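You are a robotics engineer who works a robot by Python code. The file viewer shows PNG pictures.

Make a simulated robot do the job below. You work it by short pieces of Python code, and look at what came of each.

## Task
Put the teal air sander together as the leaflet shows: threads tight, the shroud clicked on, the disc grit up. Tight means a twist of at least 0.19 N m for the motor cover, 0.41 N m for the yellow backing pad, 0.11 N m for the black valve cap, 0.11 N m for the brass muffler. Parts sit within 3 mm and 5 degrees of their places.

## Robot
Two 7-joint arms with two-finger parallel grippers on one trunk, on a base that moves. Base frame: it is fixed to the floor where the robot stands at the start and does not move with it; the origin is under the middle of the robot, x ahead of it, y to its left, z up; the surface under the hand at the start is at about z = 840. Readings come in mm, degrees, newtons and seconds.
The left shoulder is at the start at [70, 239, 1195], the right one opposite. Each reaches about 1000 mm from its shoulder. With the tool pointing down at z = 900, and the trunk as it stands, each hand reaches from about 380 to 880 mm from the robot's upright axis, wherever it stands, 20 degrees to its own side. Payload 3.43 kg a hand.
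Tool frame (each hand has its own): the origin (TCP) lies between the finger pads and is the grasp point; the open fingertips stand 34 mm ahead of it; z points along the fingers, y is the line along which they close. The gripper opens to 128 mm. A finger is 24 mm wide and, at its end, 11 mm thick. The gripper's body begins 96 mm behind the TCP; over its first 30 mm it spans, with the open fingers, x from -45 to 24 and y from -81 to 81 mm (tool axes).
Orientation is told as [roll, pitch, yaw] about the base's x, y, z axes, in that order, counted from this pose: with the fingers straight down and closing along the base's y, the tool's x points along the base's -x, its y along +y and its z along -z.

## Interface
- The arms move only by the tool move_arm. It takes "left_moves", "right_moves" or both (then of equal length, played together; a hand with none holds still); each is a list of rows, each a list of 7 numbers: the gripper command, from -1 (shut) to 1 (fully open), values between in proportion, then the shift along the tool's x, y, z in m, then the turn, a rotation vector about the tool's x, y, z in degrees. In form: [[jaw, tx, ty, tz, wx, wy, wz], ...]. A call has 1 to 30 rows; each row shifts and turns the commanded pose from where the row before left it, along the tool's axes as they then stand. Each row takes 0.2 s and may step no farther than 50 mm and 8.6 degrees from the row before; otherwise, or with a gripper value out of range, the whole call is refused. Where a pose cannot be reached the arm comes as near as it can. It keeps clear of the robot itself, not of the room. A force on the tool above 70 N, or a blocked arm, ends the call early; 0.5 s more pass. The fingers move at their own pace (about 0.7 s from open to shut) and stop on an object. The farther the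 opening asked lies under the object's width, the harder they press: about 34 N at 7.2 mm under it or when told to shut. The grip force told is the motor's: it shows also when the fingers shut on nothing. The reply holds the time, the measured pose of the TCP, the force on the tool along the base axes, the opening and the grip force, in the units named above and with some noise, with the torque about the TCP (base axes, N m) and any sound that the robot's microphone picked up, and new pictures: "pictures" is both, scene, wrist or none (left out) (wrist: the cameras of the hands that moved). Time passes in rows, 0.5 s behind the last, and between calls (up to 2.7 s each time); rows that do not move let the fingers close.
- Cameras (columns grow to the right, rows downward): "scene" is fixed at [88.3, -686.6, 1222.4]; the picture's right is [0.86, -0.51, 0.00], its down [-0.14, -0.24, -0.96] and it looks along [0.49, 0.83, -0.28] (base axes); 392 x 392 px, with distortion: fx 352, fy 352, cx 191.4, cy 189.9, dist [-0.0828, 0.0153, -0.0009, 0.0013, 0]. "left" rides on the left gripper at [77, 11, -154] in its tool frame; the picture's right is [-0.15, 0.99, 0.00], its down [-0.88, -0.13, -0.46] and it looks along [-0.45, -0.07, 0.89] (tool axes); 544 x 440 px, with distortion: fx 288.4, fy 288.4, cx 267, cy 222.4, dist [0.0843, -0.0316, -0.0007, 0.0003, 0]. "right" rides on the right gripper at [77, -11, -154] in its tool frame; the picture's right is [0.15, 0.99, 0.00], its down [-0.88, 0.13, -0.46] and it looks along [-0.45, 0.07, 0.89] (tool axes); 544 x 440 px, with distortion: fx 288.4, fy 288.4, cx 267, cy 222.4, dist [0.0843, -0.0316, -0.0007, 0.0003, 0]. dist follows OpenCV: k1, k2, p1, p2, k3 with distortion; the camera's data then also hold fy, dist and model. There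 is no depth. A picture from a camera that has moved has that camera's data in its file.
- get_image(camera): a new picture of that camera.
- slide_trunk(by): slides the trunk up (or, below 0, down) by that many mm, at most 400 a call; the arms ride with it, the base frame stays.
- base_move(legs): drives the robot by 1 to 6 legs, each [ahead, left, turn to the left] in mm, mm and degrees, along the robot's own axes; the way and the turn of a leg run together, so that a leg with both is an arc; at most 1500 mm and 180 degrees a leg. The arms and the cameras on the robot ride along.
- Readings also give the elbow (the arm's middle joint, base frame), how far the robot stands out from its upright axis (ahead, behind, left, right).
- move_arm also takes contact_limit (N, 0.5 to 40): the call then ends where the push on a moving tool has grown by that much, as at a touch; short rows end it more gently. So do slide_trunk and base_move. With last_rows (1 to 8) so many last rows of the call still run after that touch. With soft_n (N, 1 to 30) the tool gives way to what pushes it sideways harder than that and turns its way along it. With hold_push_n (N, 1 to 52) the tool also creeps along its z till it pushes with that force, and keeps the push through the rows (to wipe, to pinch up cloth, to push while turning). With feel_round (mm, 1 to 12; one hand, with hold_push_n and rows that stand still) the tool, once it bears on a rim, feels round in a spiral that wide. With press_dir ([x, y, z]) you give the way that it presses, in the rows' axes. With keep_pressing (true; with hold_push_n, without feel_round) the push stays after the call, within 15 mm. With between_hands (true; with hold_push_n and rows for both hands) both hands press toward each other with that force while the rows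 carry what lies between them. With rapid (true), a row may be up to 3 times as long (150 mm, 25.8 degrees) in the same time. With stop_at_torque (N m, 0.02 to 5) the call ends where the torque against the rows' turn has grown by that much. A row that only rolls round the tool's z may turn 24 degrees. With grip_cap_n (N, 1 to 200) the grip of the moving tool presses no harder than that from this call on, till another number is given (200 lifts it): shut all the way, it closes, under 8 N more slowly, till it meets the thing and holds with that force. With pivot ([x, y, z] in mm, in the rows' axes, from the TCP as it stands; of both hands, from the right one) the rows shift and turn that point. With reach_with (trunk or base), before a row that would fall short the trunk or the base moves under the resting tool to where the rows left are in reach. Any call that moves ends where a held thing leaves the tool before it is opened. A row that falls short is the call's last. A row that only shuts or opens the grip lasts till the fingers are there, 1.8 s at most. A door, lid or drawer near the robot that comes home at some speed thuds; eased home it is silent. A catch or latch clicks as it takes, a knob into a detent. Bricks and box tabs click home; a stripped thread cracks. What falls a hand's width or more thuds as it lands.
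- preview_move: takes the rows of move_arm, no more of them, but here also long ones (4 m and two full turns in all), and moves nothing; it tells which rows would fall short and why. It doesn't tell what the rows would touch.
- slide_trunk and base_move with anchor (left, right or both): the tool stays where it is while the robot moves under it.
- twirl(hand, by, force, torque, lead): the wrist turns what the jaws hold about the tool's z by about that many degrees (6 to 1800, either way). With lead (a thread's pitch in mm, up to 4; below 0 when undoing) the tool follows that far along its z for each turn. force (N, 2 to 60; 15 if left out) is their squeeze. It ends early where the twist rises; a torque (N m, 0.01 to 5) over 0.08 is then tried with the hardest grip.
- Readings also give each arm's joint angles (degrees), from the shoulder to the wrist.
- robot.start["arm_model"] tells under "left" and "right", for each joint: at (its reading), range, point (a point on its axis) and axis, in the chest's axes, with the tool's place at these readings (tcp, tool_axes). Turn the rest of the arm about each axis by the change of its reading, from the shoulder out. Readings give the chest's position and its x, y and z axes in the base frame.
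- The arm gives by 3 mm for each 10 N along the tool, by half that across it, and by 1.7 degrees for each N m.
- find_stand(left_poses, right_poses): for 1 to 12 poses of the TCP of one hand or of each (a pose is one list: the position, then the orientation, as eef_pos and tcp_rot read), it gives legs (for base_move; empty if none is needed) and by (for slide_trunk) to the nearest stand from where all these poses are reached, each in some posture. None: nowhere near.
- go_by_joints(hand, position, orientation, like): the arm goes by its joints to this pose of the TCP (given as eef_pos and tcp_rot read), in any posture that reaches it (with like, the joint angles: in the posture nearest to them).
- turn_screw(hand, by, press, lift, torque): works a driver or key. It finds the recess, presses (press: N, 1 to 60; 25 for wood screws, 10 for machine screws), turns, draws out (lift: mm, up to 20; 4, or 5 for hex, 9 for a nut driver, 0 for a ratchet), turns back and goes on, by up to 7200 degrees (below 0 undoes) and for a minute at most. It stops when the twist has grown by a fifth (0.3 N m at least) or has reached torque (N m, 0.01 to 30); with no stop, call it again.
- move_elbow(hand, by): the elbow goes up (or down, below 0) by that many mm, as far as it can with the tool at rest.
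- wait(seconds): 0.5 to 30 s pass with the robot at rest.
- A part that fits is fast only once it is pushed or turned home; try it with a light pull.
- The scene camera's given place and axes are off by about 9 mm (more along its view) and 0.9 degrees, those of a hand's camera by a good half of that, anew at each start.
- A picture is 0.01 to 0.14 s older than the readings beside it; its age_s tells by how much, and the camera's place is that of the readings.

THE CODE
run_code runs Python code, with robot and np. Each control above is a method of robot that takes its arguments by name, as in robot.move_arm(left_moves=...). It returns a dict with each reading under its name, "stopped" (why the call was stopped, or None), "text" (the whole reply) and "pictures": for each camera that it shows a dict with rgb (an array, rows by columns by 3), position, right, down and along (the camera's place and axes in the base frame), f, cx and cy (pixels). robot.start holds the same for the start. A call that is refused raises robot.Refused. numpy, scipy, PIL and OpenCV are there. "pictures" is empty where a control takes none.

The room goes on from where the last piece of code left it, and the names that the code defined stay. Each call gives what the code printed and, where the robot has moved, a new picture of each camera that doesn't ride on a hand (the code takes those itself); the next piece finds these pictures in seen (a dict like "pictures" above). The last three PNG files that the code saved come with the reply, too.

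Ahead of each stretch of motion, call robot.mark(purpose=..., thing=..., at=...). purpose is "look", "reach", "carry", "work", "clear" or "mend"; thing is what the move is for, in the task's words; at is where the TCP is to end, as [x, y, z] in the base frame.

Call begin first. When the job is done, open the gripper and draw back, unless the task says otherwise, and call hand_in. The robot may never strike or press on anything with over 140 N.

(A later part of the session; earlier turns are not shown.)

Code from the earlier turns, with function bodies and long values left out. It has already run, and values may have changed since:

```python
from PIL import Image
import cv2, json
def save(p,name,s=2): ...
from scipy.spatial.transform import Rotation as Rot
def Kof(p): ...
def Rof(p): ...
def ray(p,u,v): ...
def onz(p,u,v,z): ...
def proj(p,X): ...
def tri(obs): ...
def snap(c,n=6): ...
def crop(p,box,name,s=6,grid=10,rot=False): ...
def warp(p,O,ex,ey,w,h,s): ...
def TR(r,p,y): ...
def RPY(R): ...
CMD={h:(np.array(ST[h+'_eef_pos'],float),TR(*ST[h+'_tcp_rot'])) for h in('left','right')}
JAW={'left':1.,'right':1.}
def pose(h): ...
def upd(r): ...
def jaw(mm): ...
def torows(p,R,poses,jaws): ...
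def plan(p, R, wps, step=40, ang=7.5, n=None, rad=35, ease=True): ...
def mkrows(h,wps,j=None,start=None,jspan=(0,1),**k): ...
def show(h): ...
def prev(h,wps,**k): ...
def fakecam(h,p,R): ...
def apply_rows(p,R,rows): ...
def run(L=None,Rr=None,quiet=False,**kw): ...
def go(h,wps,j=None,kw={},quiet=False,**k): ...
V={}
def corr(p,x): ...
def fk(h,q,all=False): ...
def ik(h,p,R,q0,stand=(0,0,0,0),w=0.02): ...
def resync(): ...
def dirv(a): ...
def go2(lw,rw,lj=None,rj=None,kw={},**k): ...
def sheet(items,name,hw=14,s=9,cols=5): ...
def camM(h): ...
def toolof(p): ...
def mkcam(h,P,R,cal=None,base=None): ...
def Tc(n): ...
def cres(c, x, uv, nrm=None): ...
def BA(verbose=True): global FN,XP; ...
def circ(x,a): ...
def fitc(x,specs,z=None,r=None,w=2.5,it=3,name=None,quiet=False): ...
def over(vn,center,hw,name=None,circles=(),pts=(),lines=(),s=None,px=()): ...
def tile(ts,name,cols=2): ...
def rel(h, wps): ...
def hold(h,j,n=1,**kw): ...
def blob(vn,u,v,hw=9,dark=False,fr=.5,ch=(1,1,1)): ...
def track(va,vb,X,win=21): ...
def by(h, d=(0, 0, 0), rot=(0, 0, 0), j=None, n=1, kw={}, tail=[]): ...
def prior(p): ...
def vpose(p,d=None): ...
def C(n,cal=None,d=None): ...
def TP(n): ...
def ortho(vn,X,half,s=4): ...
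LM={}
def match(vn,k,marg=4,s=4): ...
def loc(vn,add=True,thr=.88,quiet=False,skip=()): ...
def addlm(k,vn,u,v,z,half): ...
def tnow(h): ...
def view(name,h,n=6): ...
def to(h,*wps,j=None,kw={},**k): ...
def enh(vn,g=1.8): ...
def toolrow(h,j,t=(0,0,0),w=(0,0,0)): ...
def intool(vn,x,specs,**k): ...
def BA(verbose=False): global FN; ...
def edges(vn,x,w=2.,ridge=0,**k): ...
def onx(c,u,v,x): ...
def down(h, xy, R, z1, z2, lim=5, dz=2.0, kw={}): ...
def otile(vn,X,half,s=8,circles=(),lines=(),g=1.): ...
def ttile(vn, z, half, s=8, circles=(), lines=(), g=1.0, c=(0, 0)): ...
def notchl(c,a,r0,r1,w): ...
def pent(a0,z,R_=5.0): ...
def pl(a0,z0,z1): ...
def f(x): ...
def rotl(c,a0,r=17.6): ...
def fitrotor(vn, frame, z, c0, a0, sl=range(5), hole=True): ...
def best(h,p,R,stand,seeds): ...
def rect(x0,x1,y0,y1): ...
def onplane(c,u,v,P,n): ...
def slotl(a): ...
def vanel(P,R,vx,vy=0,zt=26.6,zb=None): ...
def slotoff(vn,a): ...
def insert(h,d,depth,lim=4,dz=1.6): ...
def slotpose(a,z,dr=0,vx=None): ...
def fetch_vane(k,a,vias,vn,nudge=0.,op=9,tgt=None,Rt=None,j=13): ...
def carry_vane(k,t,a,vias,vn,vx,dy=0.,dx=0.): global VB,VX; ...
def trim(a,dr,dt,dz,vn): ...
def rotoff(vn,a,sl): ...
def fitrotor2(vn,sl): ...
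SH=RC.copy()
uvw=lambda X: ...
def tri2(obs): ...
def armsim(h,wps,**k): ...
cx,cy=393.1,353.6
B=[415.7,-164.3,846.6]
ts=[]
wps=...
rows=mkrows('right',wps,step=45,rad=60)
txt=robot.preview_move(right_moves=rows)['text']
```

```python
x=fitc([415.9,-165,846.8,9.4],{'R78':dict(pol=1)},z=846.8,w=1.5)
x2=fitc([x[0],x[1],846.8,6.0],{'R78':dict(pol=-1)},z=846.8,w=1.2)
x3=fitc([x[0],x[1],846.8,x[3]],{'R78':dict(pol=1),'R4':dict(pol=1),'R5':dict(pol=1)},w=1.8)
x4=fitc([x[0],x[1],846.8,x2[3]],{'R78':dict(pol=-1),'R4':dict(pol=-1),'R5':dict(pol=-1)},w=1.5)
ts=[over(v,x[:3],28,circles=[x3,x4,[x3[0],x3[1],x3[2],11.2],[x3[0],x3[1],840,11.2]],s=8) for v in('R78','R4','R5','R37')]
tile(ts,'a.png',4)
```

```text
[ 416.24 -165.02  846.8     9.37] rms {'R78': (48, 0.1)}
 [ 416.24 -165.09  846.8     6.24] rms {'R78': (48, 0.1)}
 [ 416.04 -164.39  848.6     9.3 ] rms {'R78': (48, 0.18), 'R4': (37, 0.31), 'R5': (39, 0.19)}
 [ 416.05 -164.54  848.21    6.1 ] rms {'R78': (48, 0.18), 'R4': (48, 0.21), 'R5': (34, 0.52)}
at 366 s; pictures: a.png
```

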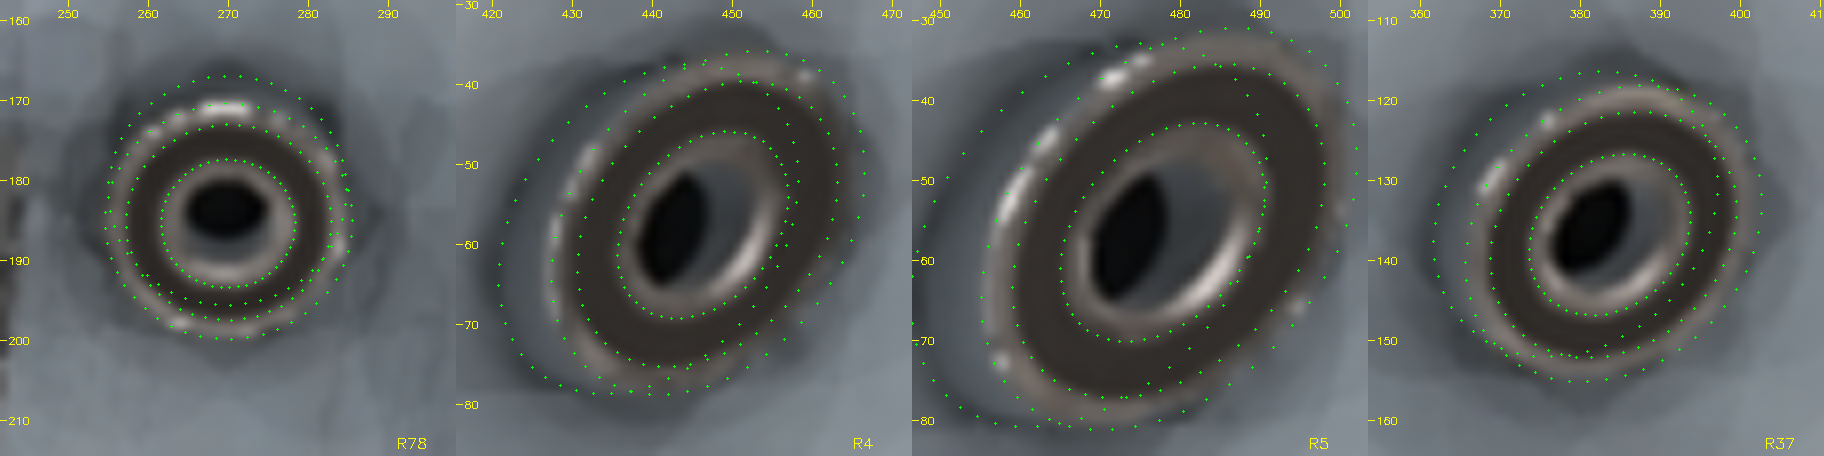

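```python
to('right',([416.1,-164.6,878.0],TR(0,0,-70)),j=jaw(32),step=10,kw=dict(contact_limit=8))
view('R79','right'); print(TP('R79')[0])
x,t=intool('R79',[416.1,-164.6,848,9.3],dict(pol=1),z=848.,w=1.8); print(x,t)
Image.fromarray(ttile('R79',t[2],22,s=14,circles=[[0,0,9.3]],lines=[[[-40,0],[40,0]],[[0,-40],[0,40]]])).save('a.png')
```

```text
["right joints allow a turn about the tool's z of: [200.0, -150.0]"]
right pos [ 415.6 -163.9  878.3] rot [  0.1   0.1 -69.9] F [0.3, 0.2, 0.0] T [0.06, 0.02, 0.0] open 31.5 grip 0.1 q [41.4, 83.2, -113.4, 123.2, -152.5, 41.9, -23.5] stop None
   miss [-0.57  0.98  0.72]
[ 415.53 -163.62  878.72]
[ 415.55 -164.51  848.      9.3 ] [-0.89 -0.34 30.71]
at 367 s; pictures: scene, a.png
```

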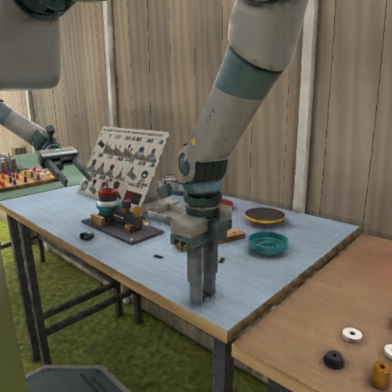

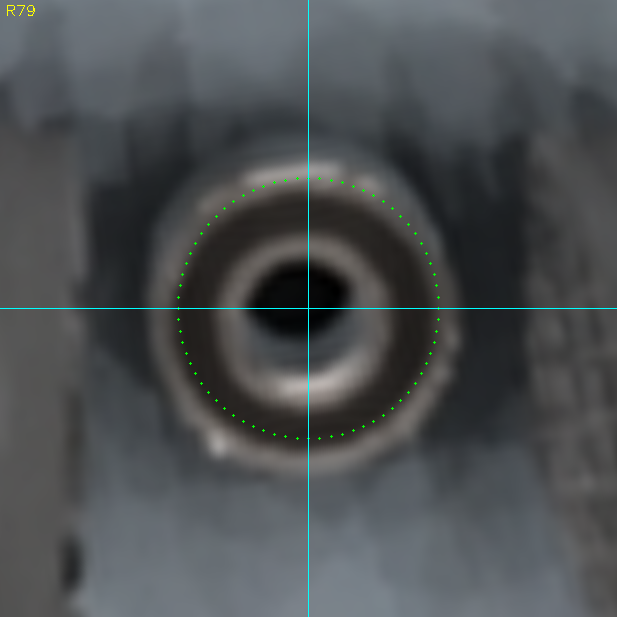

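```python
run(Rr=[toolrow('right',jaw(28),(-0.6,0,0.9)),[-1,0,0,0,0,0,0]],grip_cap_n=20)
view('R80','right'); print(TP('R80')[0])
x,t=intool('R80',[415.6,-164.5,848,9.3],dict(pol=1),z=848.,w=1.8); print(x,t); TB=t.copy()
Image.fromarray(ttile('R80',t[2],22,s=14,circles=[[t[0],t[1],9.3]],lines=[[[-40,0],[40,0]],[[0,-40],[0,40]]])).save('a.png')
Rb=TR(0,0,-70); off=Rb@np.array([t[0],t[1],0])
wps=[([420,-160,925],Rb),([515,-20,975],Rb),([515,200,1040],Rb),([400,345,1052],Rb),([392.9-off[0],353.7-off[1],1039],Rb)]
rows=mkrows('right',wps,step=42,rad=60); print(len(rows)); txt=robot.preview_move(right_moves=rows)['text']; print(txt)
```

```text
right pos [ 416.4 -163.7  877.8] rot [ -0.1   0.2 -70. ] F [0.0, -0.2, 0.1] T [0.02, 0.0, -0.02] open 21.3 grip 19.4 q [41.4, 83.2, -113.3, 123.0, -152.1, 41.8, -23.8] stop None
   err [2.45 0.5  0.19]
    ["right joints allow a turn about the tool's z of: [200.0, -160.0]"]
[ 416.3  -163.62  877.79]
[ 416.44 -164.41  848.      9.27] [-0.86 -0.08 29.79]
17
every row is in reach
at 369 s; pictures: scene, a.png
```

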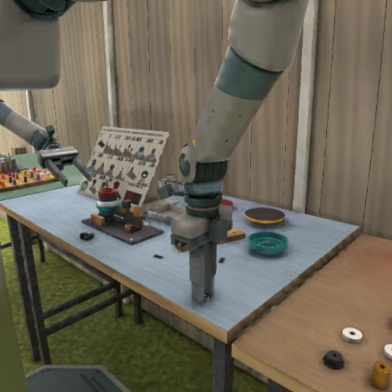

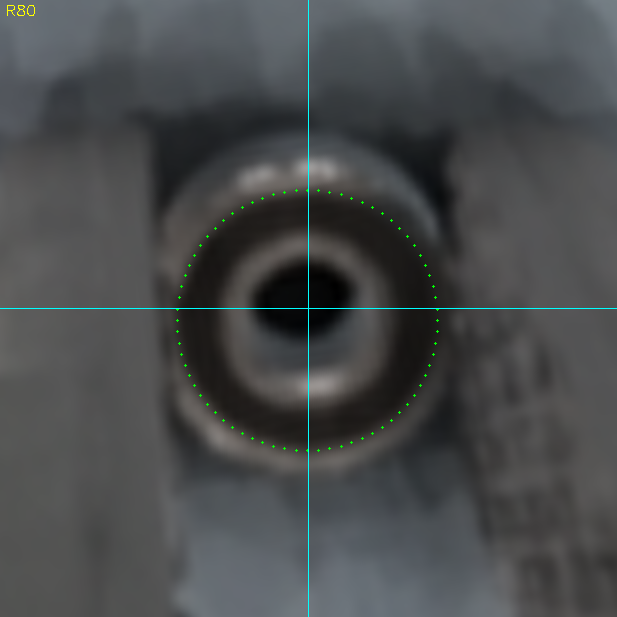

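```python
robot.mark(purpose='carry',thing='bearing',at=[392.7,354.5,985])
to('right',*wps,step=42,rad=60)
view('R81','right'); view('L46','left'); loc('R81'); loc('L46',quiet=True)
P,Rt=TP('R81'); X=P+Rt@TB
x,t=intool('R81',[X[0],X[1],X[2],9.3],dict(pol=1),z=X[2],w=1.8); print(x,t)
t1=otile('R81',[SH[0],SH[1],993.5],24,s=12,circles=[[SH[0],SH[1],993.5,4]])
t2=over('L46',[SH[0],SH[1],1000],26,circles=[[x[0],x[1],x[2],11],[x[0],x[1],x[2]-8,11],[SH[0],SH[1],993.5,4]],s=11)
tile([t1,t2],'a.png',2)
Image.fromarray(cv2.resize(V['R81']['rgb'],None,fx=2,fy=2,interpolation=cv2.INTER_CUBIC)).save('b.png')
```

```text
["right joints allow a turn about the tool's z of: [160.0, -230.0]"]
right pos [ 390.5  353.8 1039.5] rot [  0.1  -0.2 -69.9] F [-0.2, -0.4, -0.4] T [-0.04, 0.01, 0.05] open 21.3 grip 19.0 q [61.4, 8.6, -98.2, 129.0, -120.0, 98.7, 25.2] stop None
   miss [-2.71 -0.83  0.75]
R81 d [-0.03  0.34  0.04  0.01 -0.    0.02] {'boltA': [0.1, 0.0], 'boltD': [-0.0, 0.0], 'boltC': [-0.0, -0.1]}
    R81 pose [ 389.94  354.04 1039.78] [  0.13  -0.23 -69.94] n 3
[ 390.32  353.15 1010.      9.34] [-0.84 -0.02 29.79]
at 373 s; pictures: scene, a.png, b.png
```

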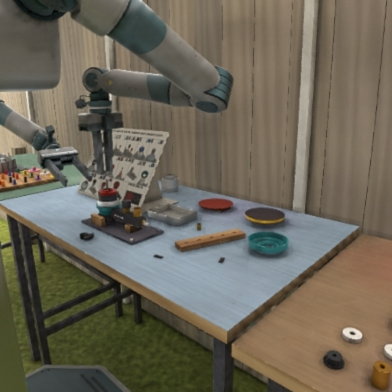

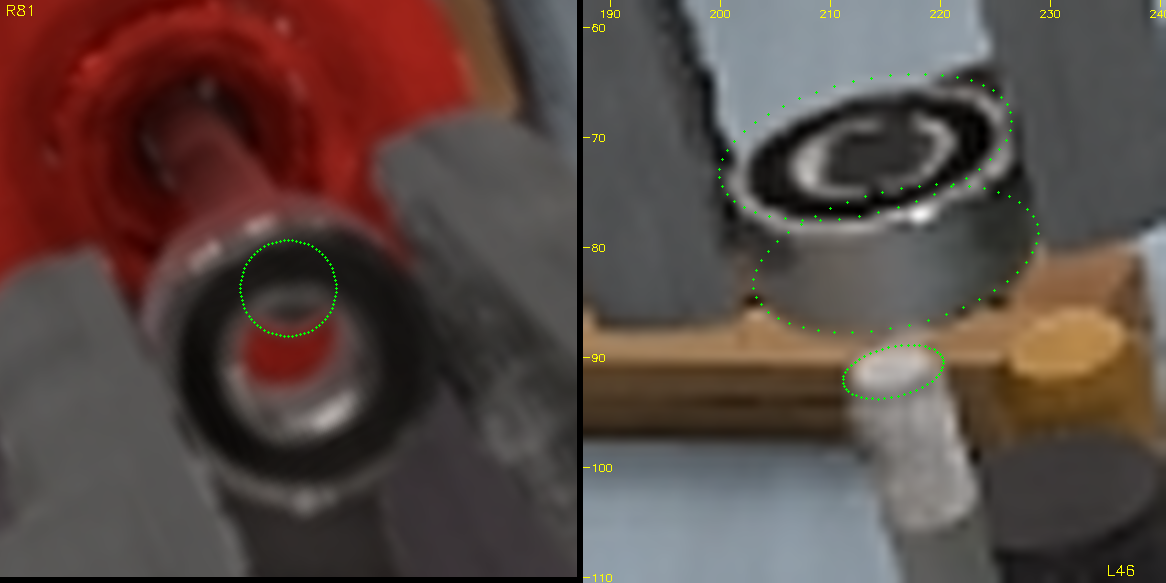

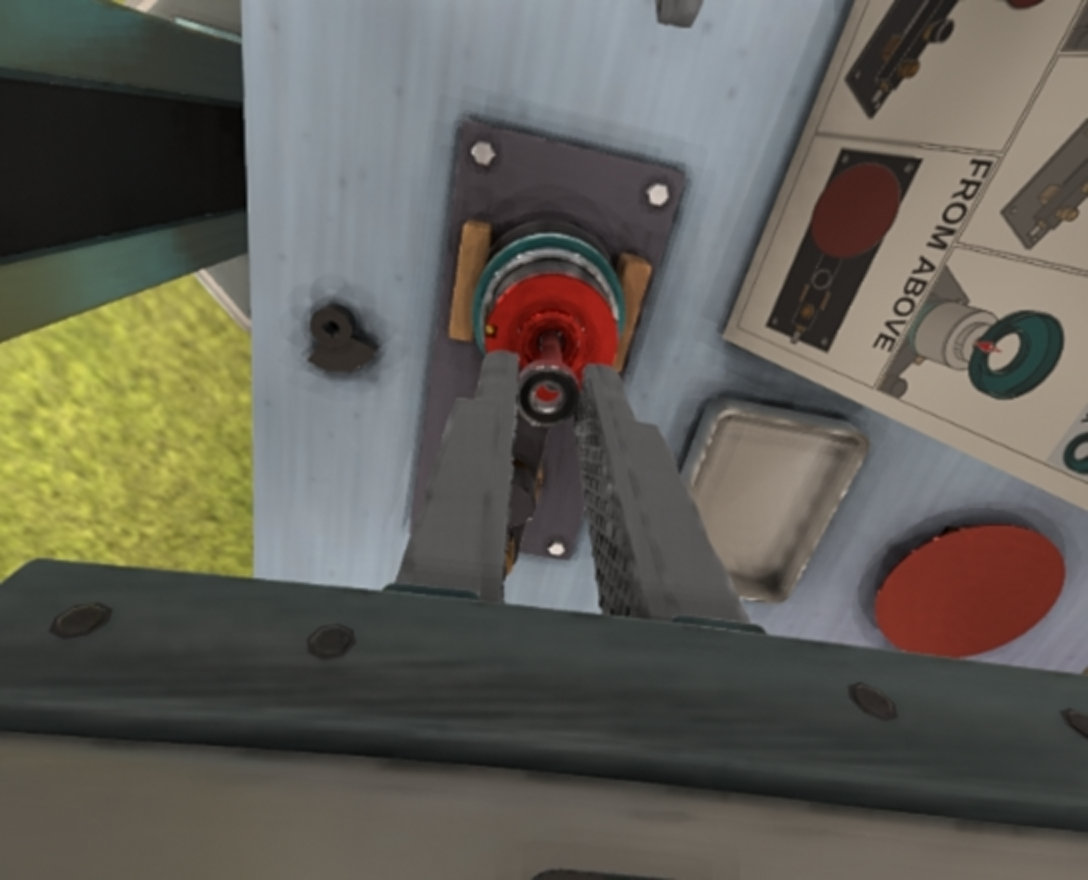

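```python
xb=fitc([x[0],x[1],x[2]-.5,9.3],{'R81':dict(pol=1),'L46':dict(pol=1)},w=1.2,name='b')
for vs in (('R76','L44'),('R77','L45'),('R76','R77','L45','L46'),):
    sp={v:dict(pol=-1,arc='far' if v[0]=='R' else None) for v in vs}
    xt=fitc([SH[0],SH[1],993.5,3.6],sp,w=1.3)
ts=[over(v,xt[:3],12,circles=[xt,[xt[0],xt[1],xt[2]-13,4]],s=16) for v in('R75','R76','R77','L45','L46')]
tile(ts,'a.png',5)
```

```text
b [ 390.43  352.75 1009.08    9.34] rms {'R81': (30, 0.1), 'L46': (48, 0.12)}
 [393.11 353.92 994.31   2.97] rms {'R76': (24, 0.11), 'L44': (48, 0.1)}
 [393.01 353.68 994.35   3.14] rms {'R77': (24, 0.11), 'L45': (38, 0.1)}
 [392.98 353.76 994.12   3.11] rms {'R76': (24, 0.1), 'R77': (24, 0.1), 'L45': (37, 0.3), 'L46': (47, 0.19)}
at 373 s; pictures: a.png
```

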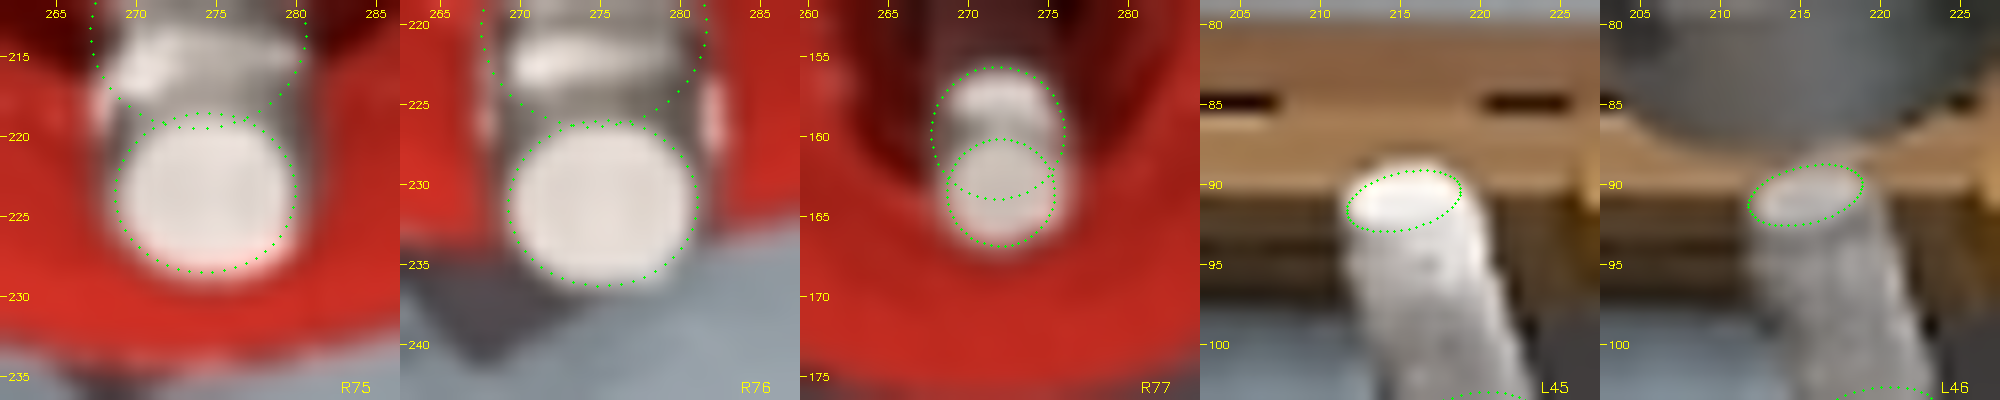

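```python
SH=np.array([393.0,353.75,0])
by('right',[2.55,1.0,-4],kw=dict(contact_limit=5))
view('R82','right'); view('L47','left'); loc('R82',quiet=True); loc('L47',quiet=True)
xb=fitc([SH[0],SH[1],1005,9.3],{'R82':dict(pol=1),'L47':dict(pol=1)},w=1.6,name='b')
t1=otile('R82',[SH[0],SH[1],993.5],24,s=12,circles=[[SH[0],SH[1],994.2,3.1]])
t2=over('L47',[SH[0],SH[1],1000],26,circles=[xb,[xb[0],xb[1],xb[2]-7,11],[SH[0],SH[1],994.2,3.1]],s=11)
tile([t1,t2],'a.png',2)
```

```text
right pos [ 392.   354.2 1035.4] rot [  0.2  -0.3 -70. ] F [0.3, 0.3, 0.4] T [0.01, -0.01, 0.04] open 21.3 grip 19.6 q [61.2, 8.9, -98.4, 128.5, -120.4, 98.2, 24.6] stop None
   err [-0.89 -0.76  0.58]
    ["right joints allow a turn about the tool's z of: [160.0, -230.0]"]
b [ 392.48  353.32 1005.46    9.33] rms {'R82': (31, 0.09), 'L47': (48, 0.07)}
at 374 s; pictures: scene, a.png
```

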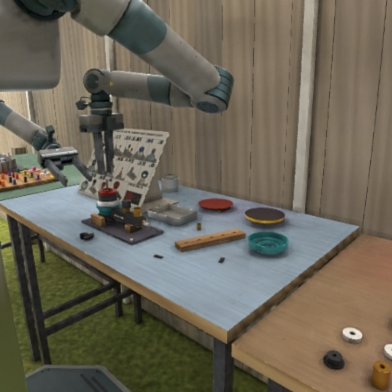

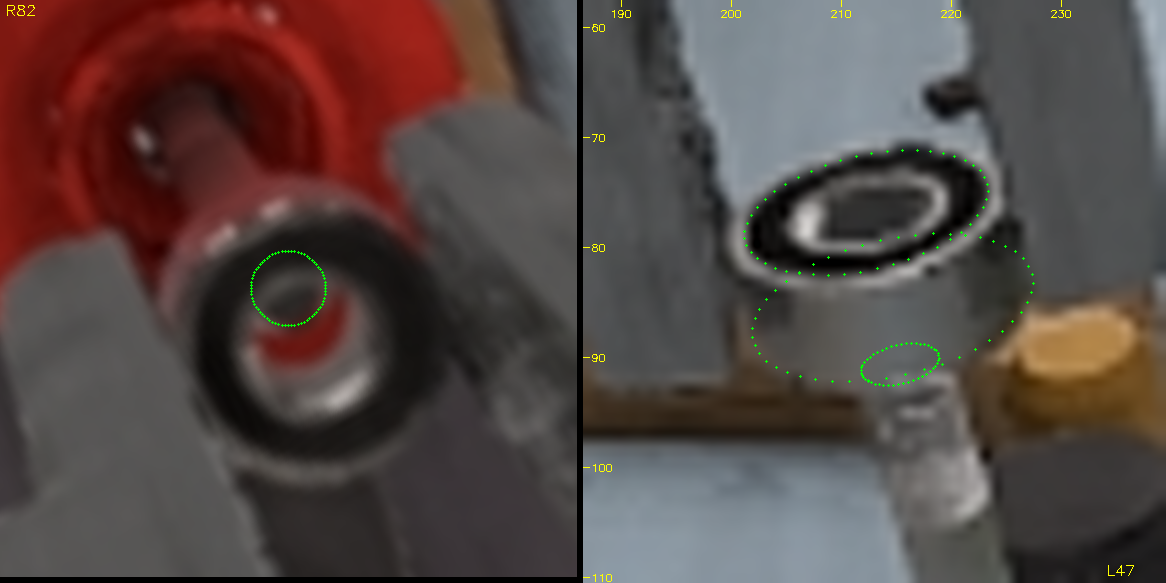

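```python
def slide(h,d,steps,lim=5,rot=0):
    p,R_=CMD[h]; d=np.array(d,float); R2=Rot.from_rotvec([0,0,rot],degrees=True).as_matrix()@R_
    zs=np.r_[0,np.cumsum(steps)]
    poses=[(p+d-[0,0,z],R2) for z in zs]
    return run(**{'L' if h=='left' else 'Rr':torows(p,R_,poses,[JAW[h]]*len(poses))},contact_limit=lim)
slide('right',[0.5,0.4,0],[1.7]*6+[4.2]*8+[1.5]*7,lim=5)
view('R83','right'); view('L48','left'); loc('R83'); loc('L48',quiet=True)
P,Rt=TP('R83'); z=P[2]-30.5
t1=otile('R83',[SH[0],SH[1],z],24,s=12,circles=[[SH[0],SH[1],z,9.3]])
t2=over('L48',[SH[0],SH[1],z],26,circles=[[SH[0],SH[1],z,9.3],[SH[0],SH[1],951,15]],s=11)
tile([t1,t2],'a.png',2)
```

```text
right pos [393.1 353.7 986.5] rot [  0.1  -0.3 -69.9] F [-0.5, -1.4, -0.7] T [-0.04, 0.04, 0.02] open 21.3 grip 19.4 q [57.9, 9.8, -102.3, 123.8, -126.0, 94.2, 21.2] stop stopped in row 22 (right hand): the force on the tool changed by as much as was asked; the commanded pose now lies on the row's line, as far along as the tool got
   err [0. 0. 0.]
    ["right joints allow a turn about the tool's z of: [170.0, -230.0]", "stopped in row 22 (right hand): the force on the tool changed by as much as was asked; the commanded pose now lies on the row's line, as far along as the tool got"]
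R83 d [ 0.53  0.4  -0.17  0.01 -0.01  0.02] {'boltA': [-0.0, -0.0], 'boltD': [0.1, 0.2], 'boltC': [0.0, -0.2]}
    R83 pose [393.01 355.21 986.46] [  0.06  -0.34 -69.9 ] n 3
at 379 s; pictures: scene, a.png
```

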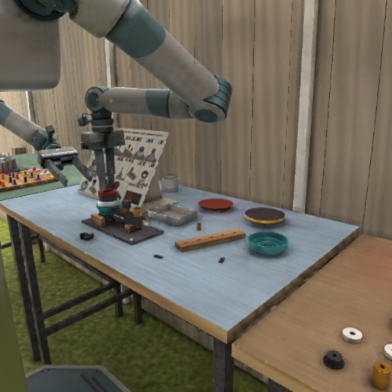

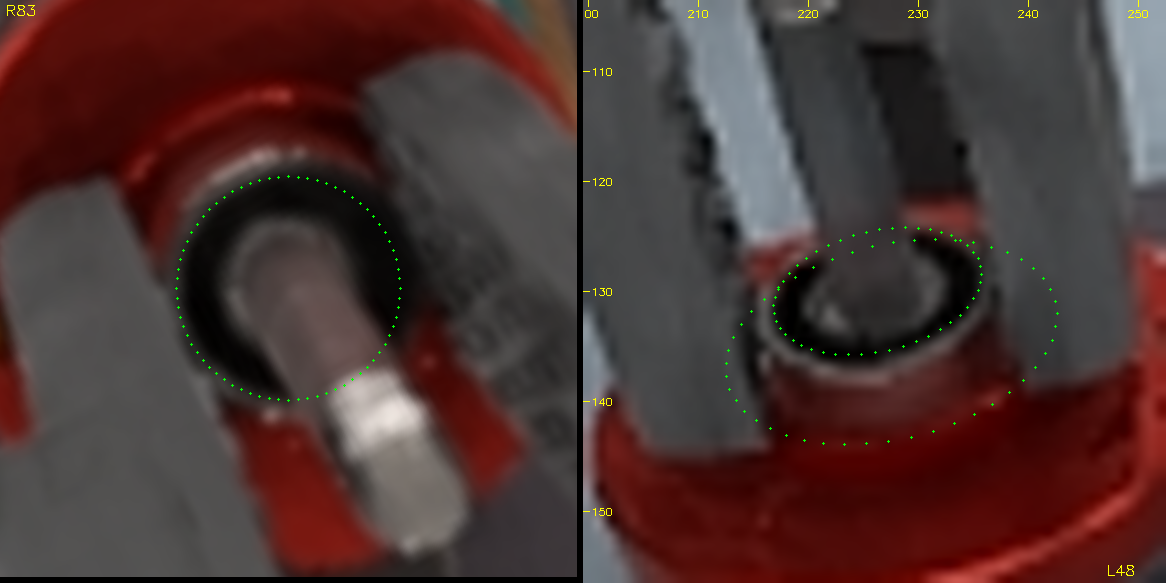

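```python
robot.mark(purpose='clear',thing='bearing',at=[393,354,1045])
hold('right',jaw(32))
view('R84','right'); view('L49','left'); loc('R84',quiet=True); loc('L49',quiet=True)
xb=fitc([SH[0],SH[1],953.3,9.3],{'R84':dict(pol=1,arc=[(20,200)]),'L49':dict(pol=1,arc=[(20,200)])},w=2,r=9.33,name='b')
t1=otile('R84',[SH[0],SH[1],xb[2]],24,s=12,circles=[xb])
t2=over('L49',[SH[0],SH[1],xb[2]],26,circles=[xb,[SH[0],SH[1],951,15]],s=11)
tile([t1,t2],'a.png',2)
```

```text
right pos [393.2 353.9 986.3] rot [  0.1  -0.3 -69.9] F [0.5, 0.2, -0.3] T [0.01, 0.01, -0.02] open 32.1 grip 0.0 q [57.9, 9.8, -102.3, 123.7, -126.0, 94.2, 21.2] stop None
   err [ 0.1  0.2 -0.2]
    ["right joints allow a turn about the tool's z of: [170.0, -230.0]"]
b [393.62 353.32 953.64   9.33] rms {'R84': (24, 0.06), 'L49': (25, 0.1)}
at 380 s; pictures: scene, a.png
```

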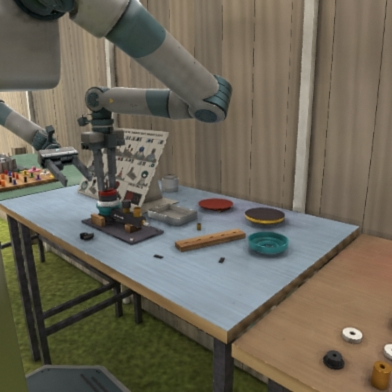

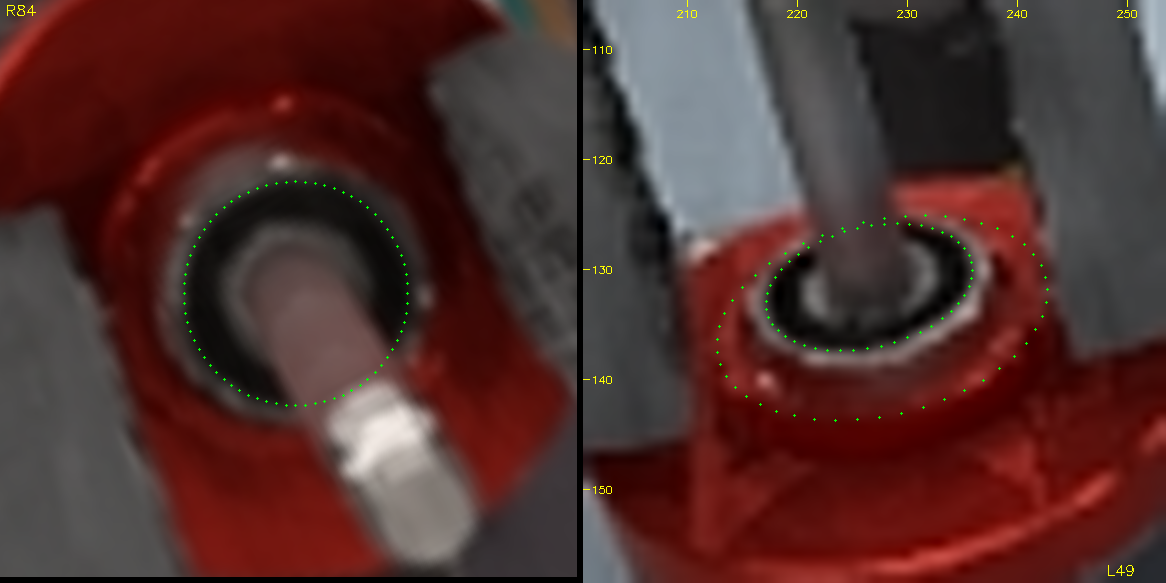

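```python
ts=[over('L45',[cx,cy,948],18,circles=[[cx,cy,z,12],[cx,cy,z,5.8]],s=14) for z in(945,946.5)]
ts.append(over('L45',[cx,cy,948],18,s=14))
tile(ts,'a.png',3)
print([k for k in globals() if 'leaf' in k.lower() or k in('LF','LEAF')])
print([(k,V[k]['h']) for k in list(V)[:14]])
```

```text
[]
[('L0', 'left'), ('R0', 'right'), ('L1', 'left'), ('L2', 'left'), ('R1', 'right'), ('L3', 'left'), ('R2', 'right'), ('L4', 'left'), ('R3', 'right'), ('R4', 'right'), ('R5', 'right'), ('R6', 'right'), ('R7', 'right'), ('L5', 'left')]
at 380 s; pictures: a.png
```

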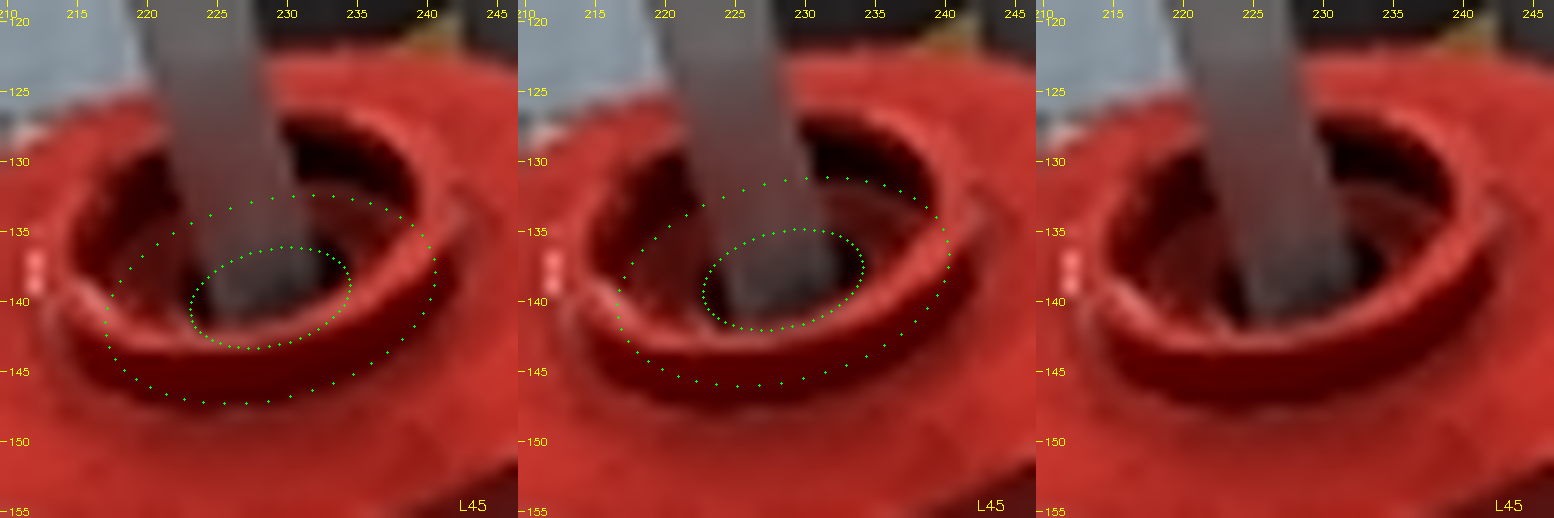

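```python
tile([cv2.resize(V[v]['rgb'],None,fx=1.5,fy=1.5,interpolation=cv2.INTER_CUBIC) for v in('L1','L2','L3','R81')],'a.png',2)
import glob; print(glob.glob('*.png'))
```

```text
['a.png', 'c.png', 'scene.png', 'left.png', 'b.png', 'right.png']
at 380 s; pictures: a.png
```

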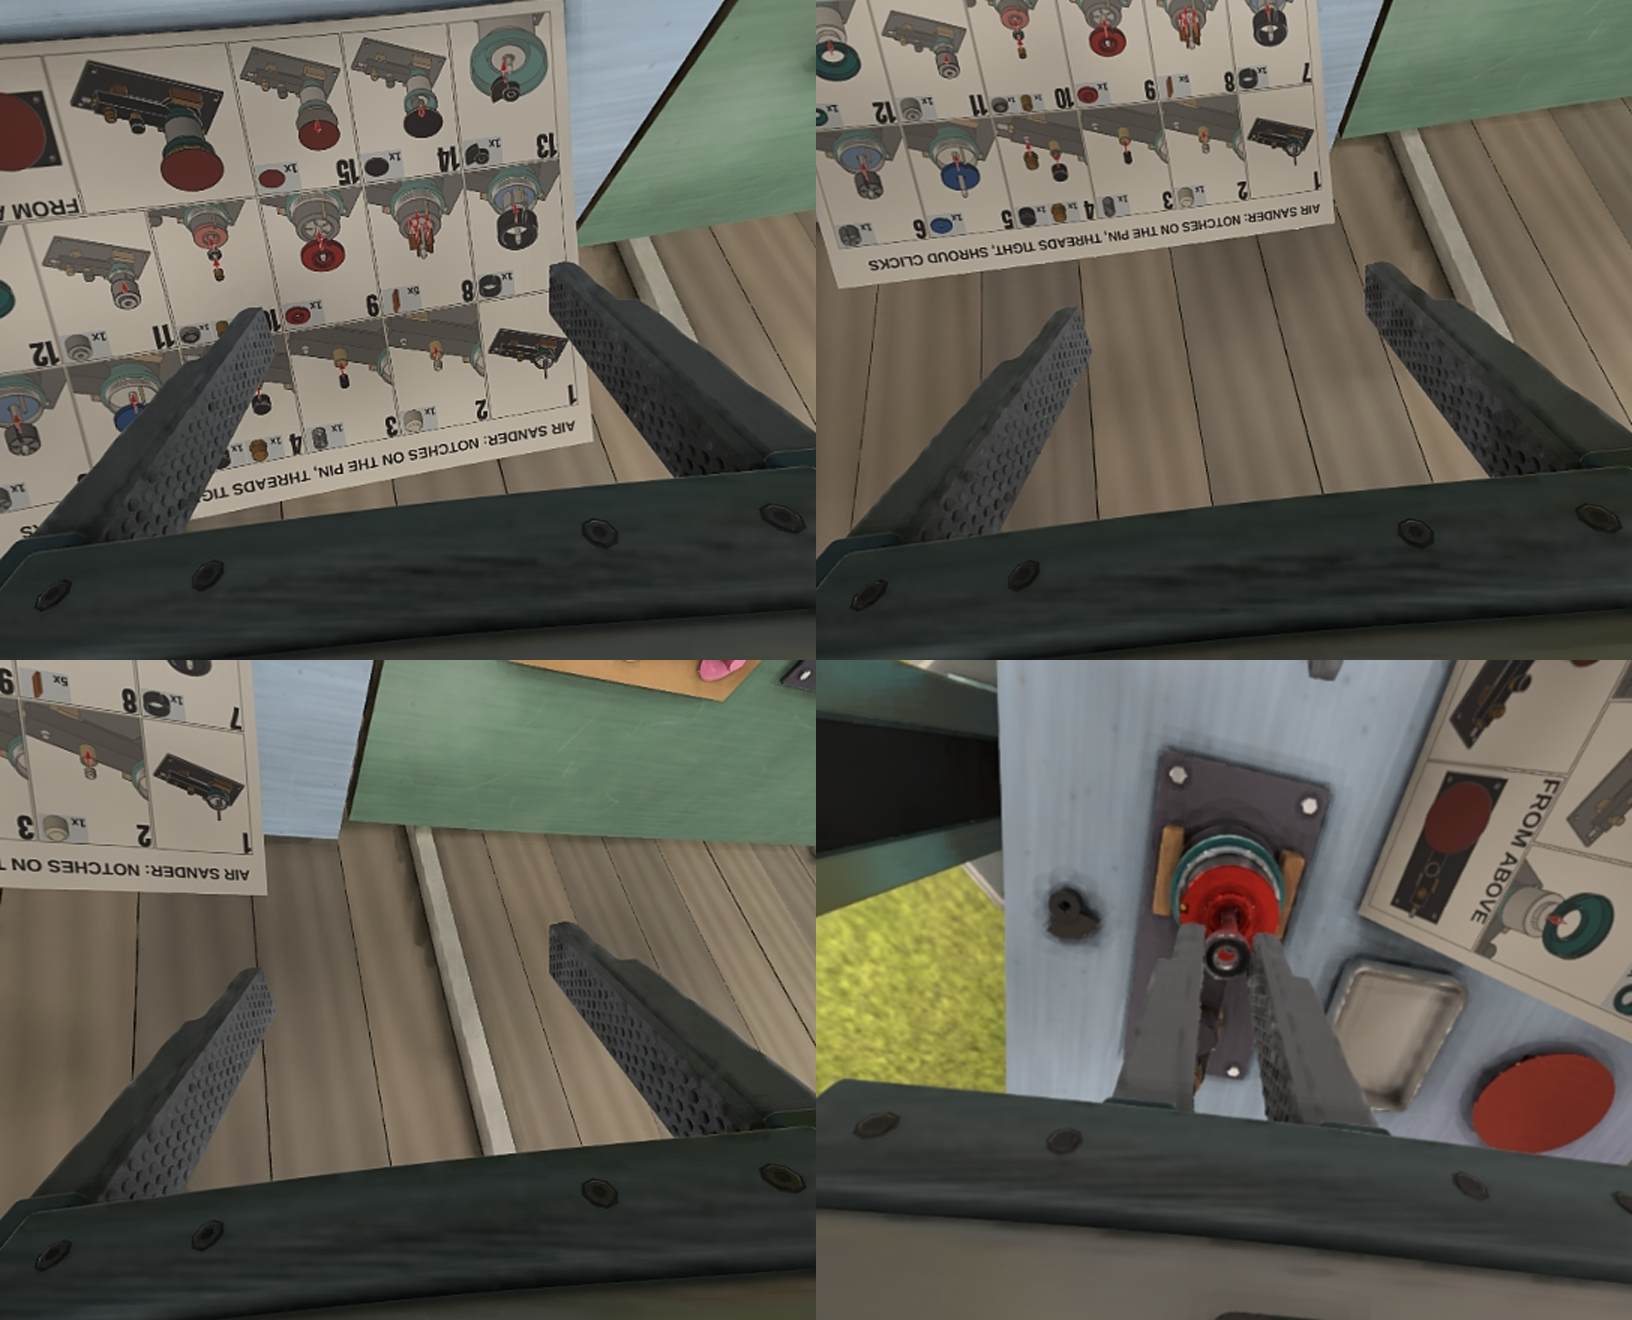

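```python
im=V['L1']['rgb']
def cr(im,x0,y0,x1,y1,s=7,rot=True):
    t=cv2.resize(im[y0:y1,x0:x1],None,fx=s,fy=s,interpolation=cv2.INTER_LANCZOS4)
    return np.ascontiguousarray(t[::-1,::-1]) if rot else t
tile([cr(im,100,130,180,230),cr(im,20,140,115,245),cr(im,295,5,375,110),cr(im,225,15,310,120),cr(im,150,25,240,130),cr(im,40,30,160,135,s=6)],'a.png',3)
Image.fromarray(cr(V['R81']['rgb'],420,110,544,220,s=8,rot=False)).save('b.png')
```

```text
at 380 s; pictures: b.png
```

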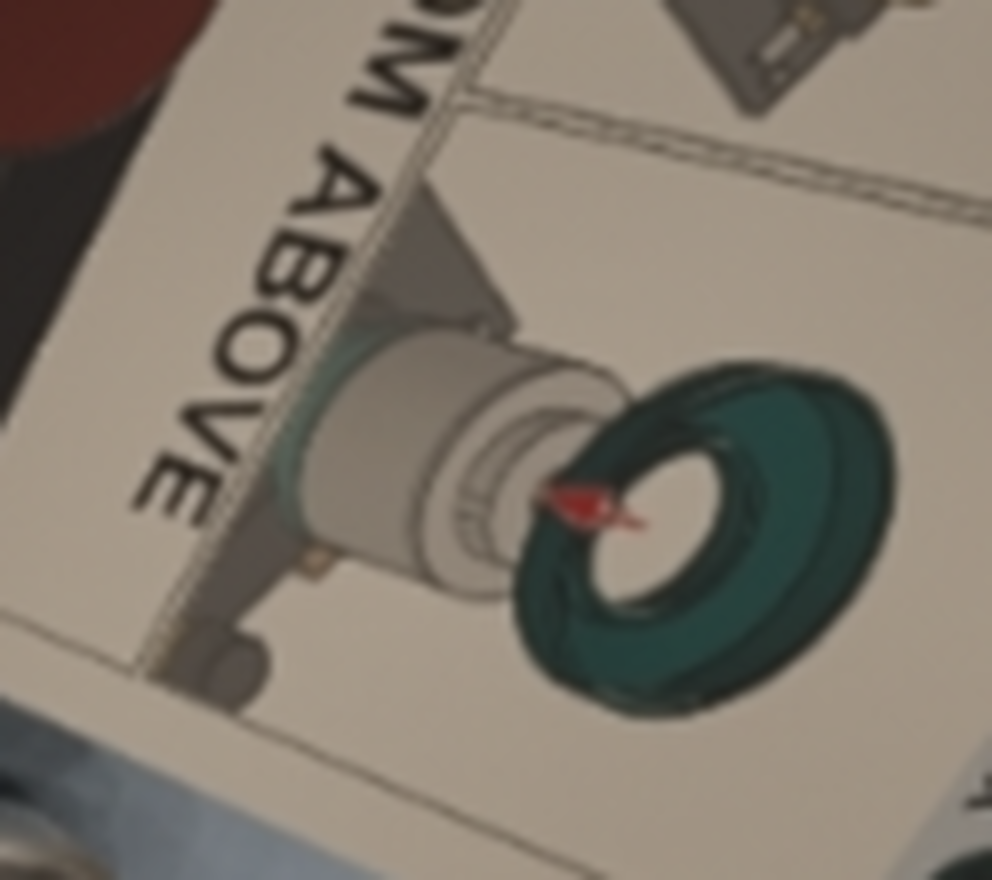

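```python
ts=[cr(im,100,130,180,230,6),cr(im,20,140,115,245,6),cr(im,295,5,375,110,6),cr(im,225,15,310,120,6),cr(im,150,25,240,130,6),cr(im,40,30,160,135,s=5)]
H=max(t.shape[0] for t in ts); Wd=max(t.shape[1] for t in ts)
cv=np.zeros((2*H,3*Wd,3),np.uint8)
for i,t in enumerate(ts): cv[(i//3)*H:(i//3)*H+t.shape[0],(i%3)*Wd:(i%3)*Wd+t.shape[1]]=t
Image.fromarray(cv).save('c.png')
```

```text
at 380 s; pictures: c.png
```

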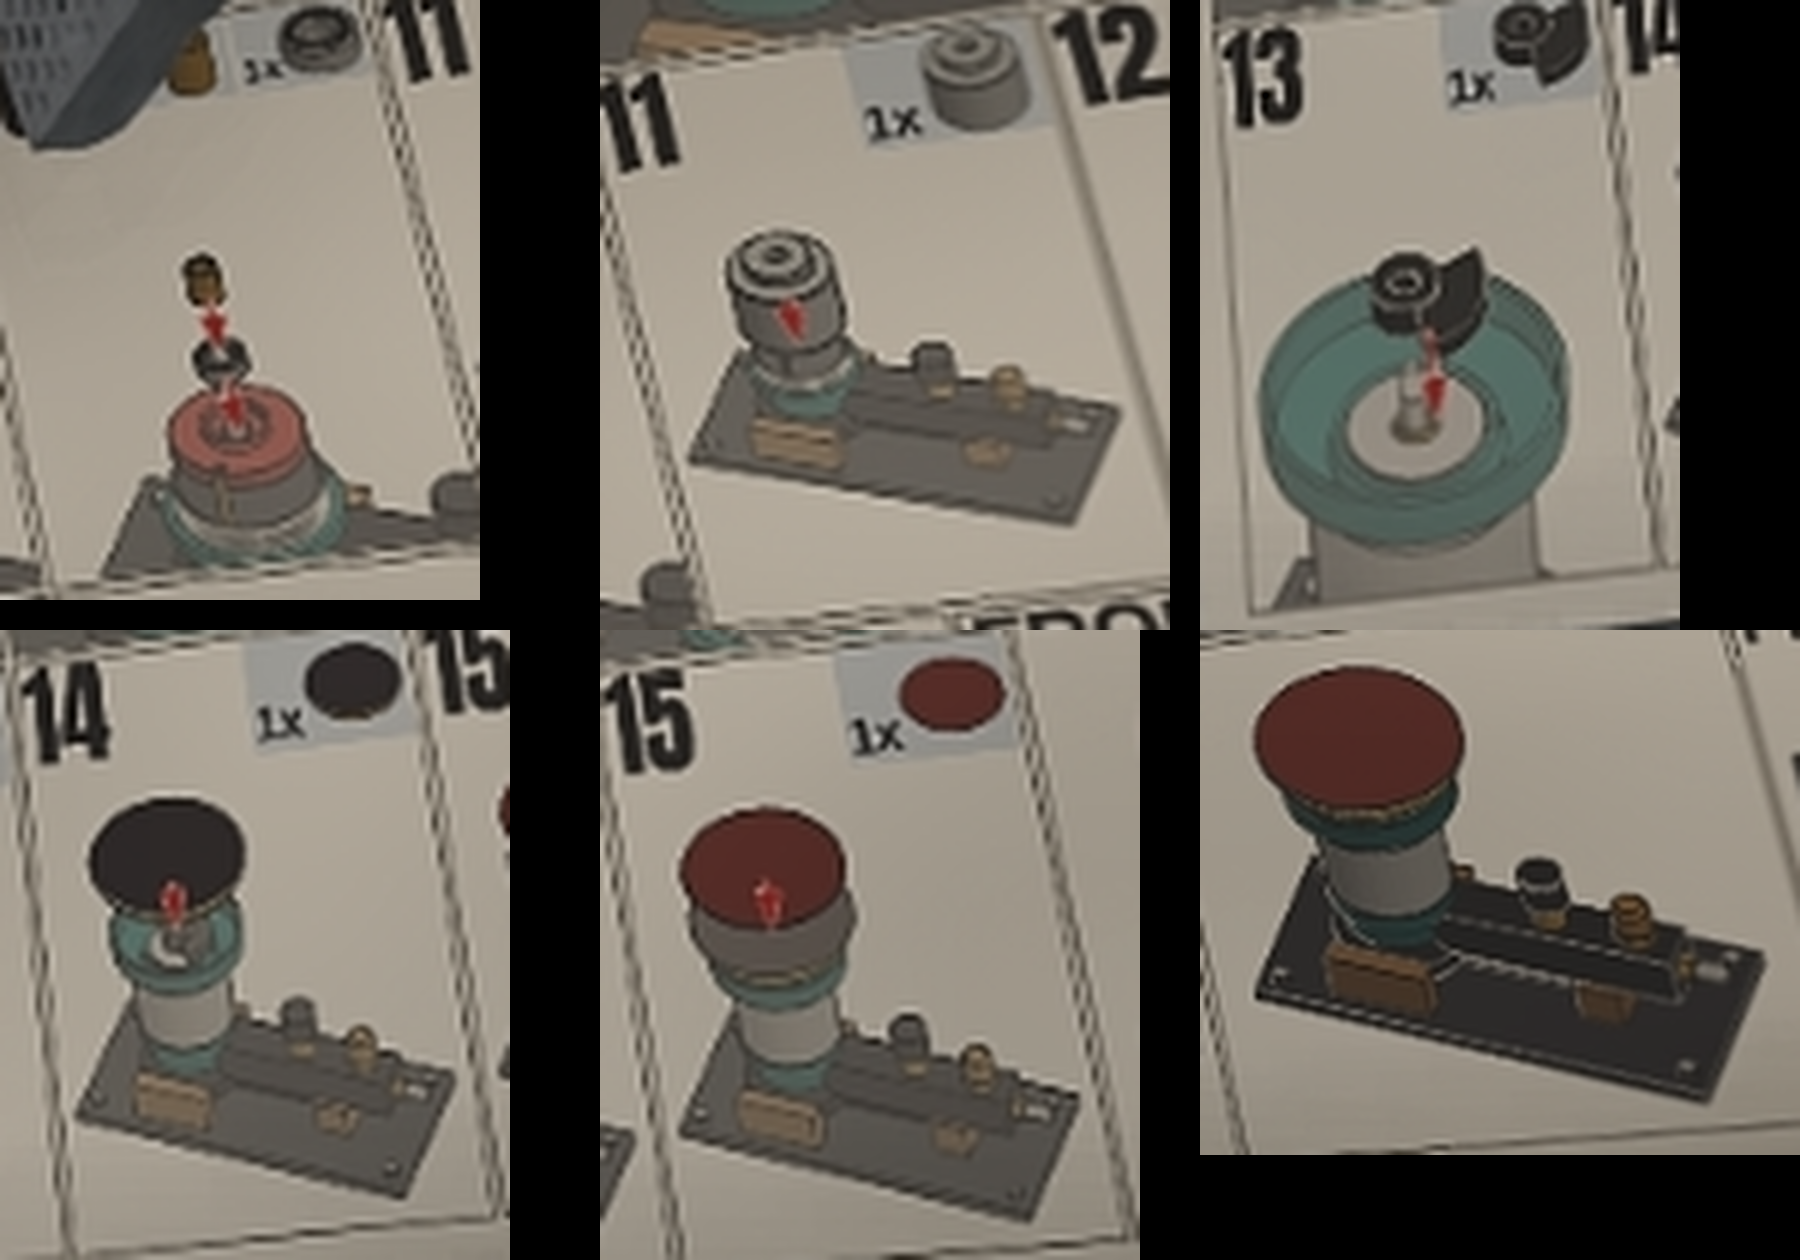

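```python
Rb=TR(0,0,-70)
wps=[([393,354.5,1046],Rb),([500,255,1030],Rb),([600,161,935],Rb),([604.3,157.5,902],Rb)]
rows=mkrows('right',wps,step=40,rad=18); print(len(rows)); txt=robot.preview_move(right_moves=rows)['text']; print(txt)
for p,R_ in plan(*CMD['right'],wps,step=40,rad=18)[0][:5]: print(p)
if 'every row is in reach' in txt:
    robot.mark(purpose='reach',thing='brass spacer',at=[604.3,157.5,881])
    to('right',*wps,j=jaw(28),step=40,rad=18,jspan=(.3,1))
    view('R85','right'); loc('R85',skip=('spacer',))
    Image.fromarray(cv2.resize(V['R85']['rgb'],None,fx=2,fy=2,interpolation=cv2.INTER_CUBIC)).save('a.png')
    S=XP['spacer']; print(S)
    Image.fromarray(over('R85',S,22,circles=[[S[0],S[1],S[2],6],[S[0],S[1],840,6]])).save('b.png')
```

```text
12
every row is in reach
[ 393.07  353.97 1006.84]
[ 395.54  352.07 1039.97]
[ 418.34  330.93 1042.21]
[ 445.27  305.89 1038.18]
[ 472.2   280.86 1034.16]
    ["right joints allow a turn about the tool's z of: [240.0, -170.0]"]
right pos [604.3 155.4 901.4] rot [ -0.1   0.1 -70. ] F [0.8, -0.2, -0.3] T [-0.01, 0.0, -0.01] open 28.4 grip 0.0 q [58.8, 42.9, -101.0, 110.0, -124.6, 69.4, -19.2] stop None
   miss [-0.21 -1.69 -1.04]
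R85 d [-0.11  0.13  0.03  0.    0.   -0.  ] {'boltA': [-0.0, -0.0]}
    R85 pose [603.98 155.94 900.99] [ -0.09   0.05 -69.95] n 1
[604.32 157.47 857.09]
at 383 s; pictures: scene, a.png, b.png
```

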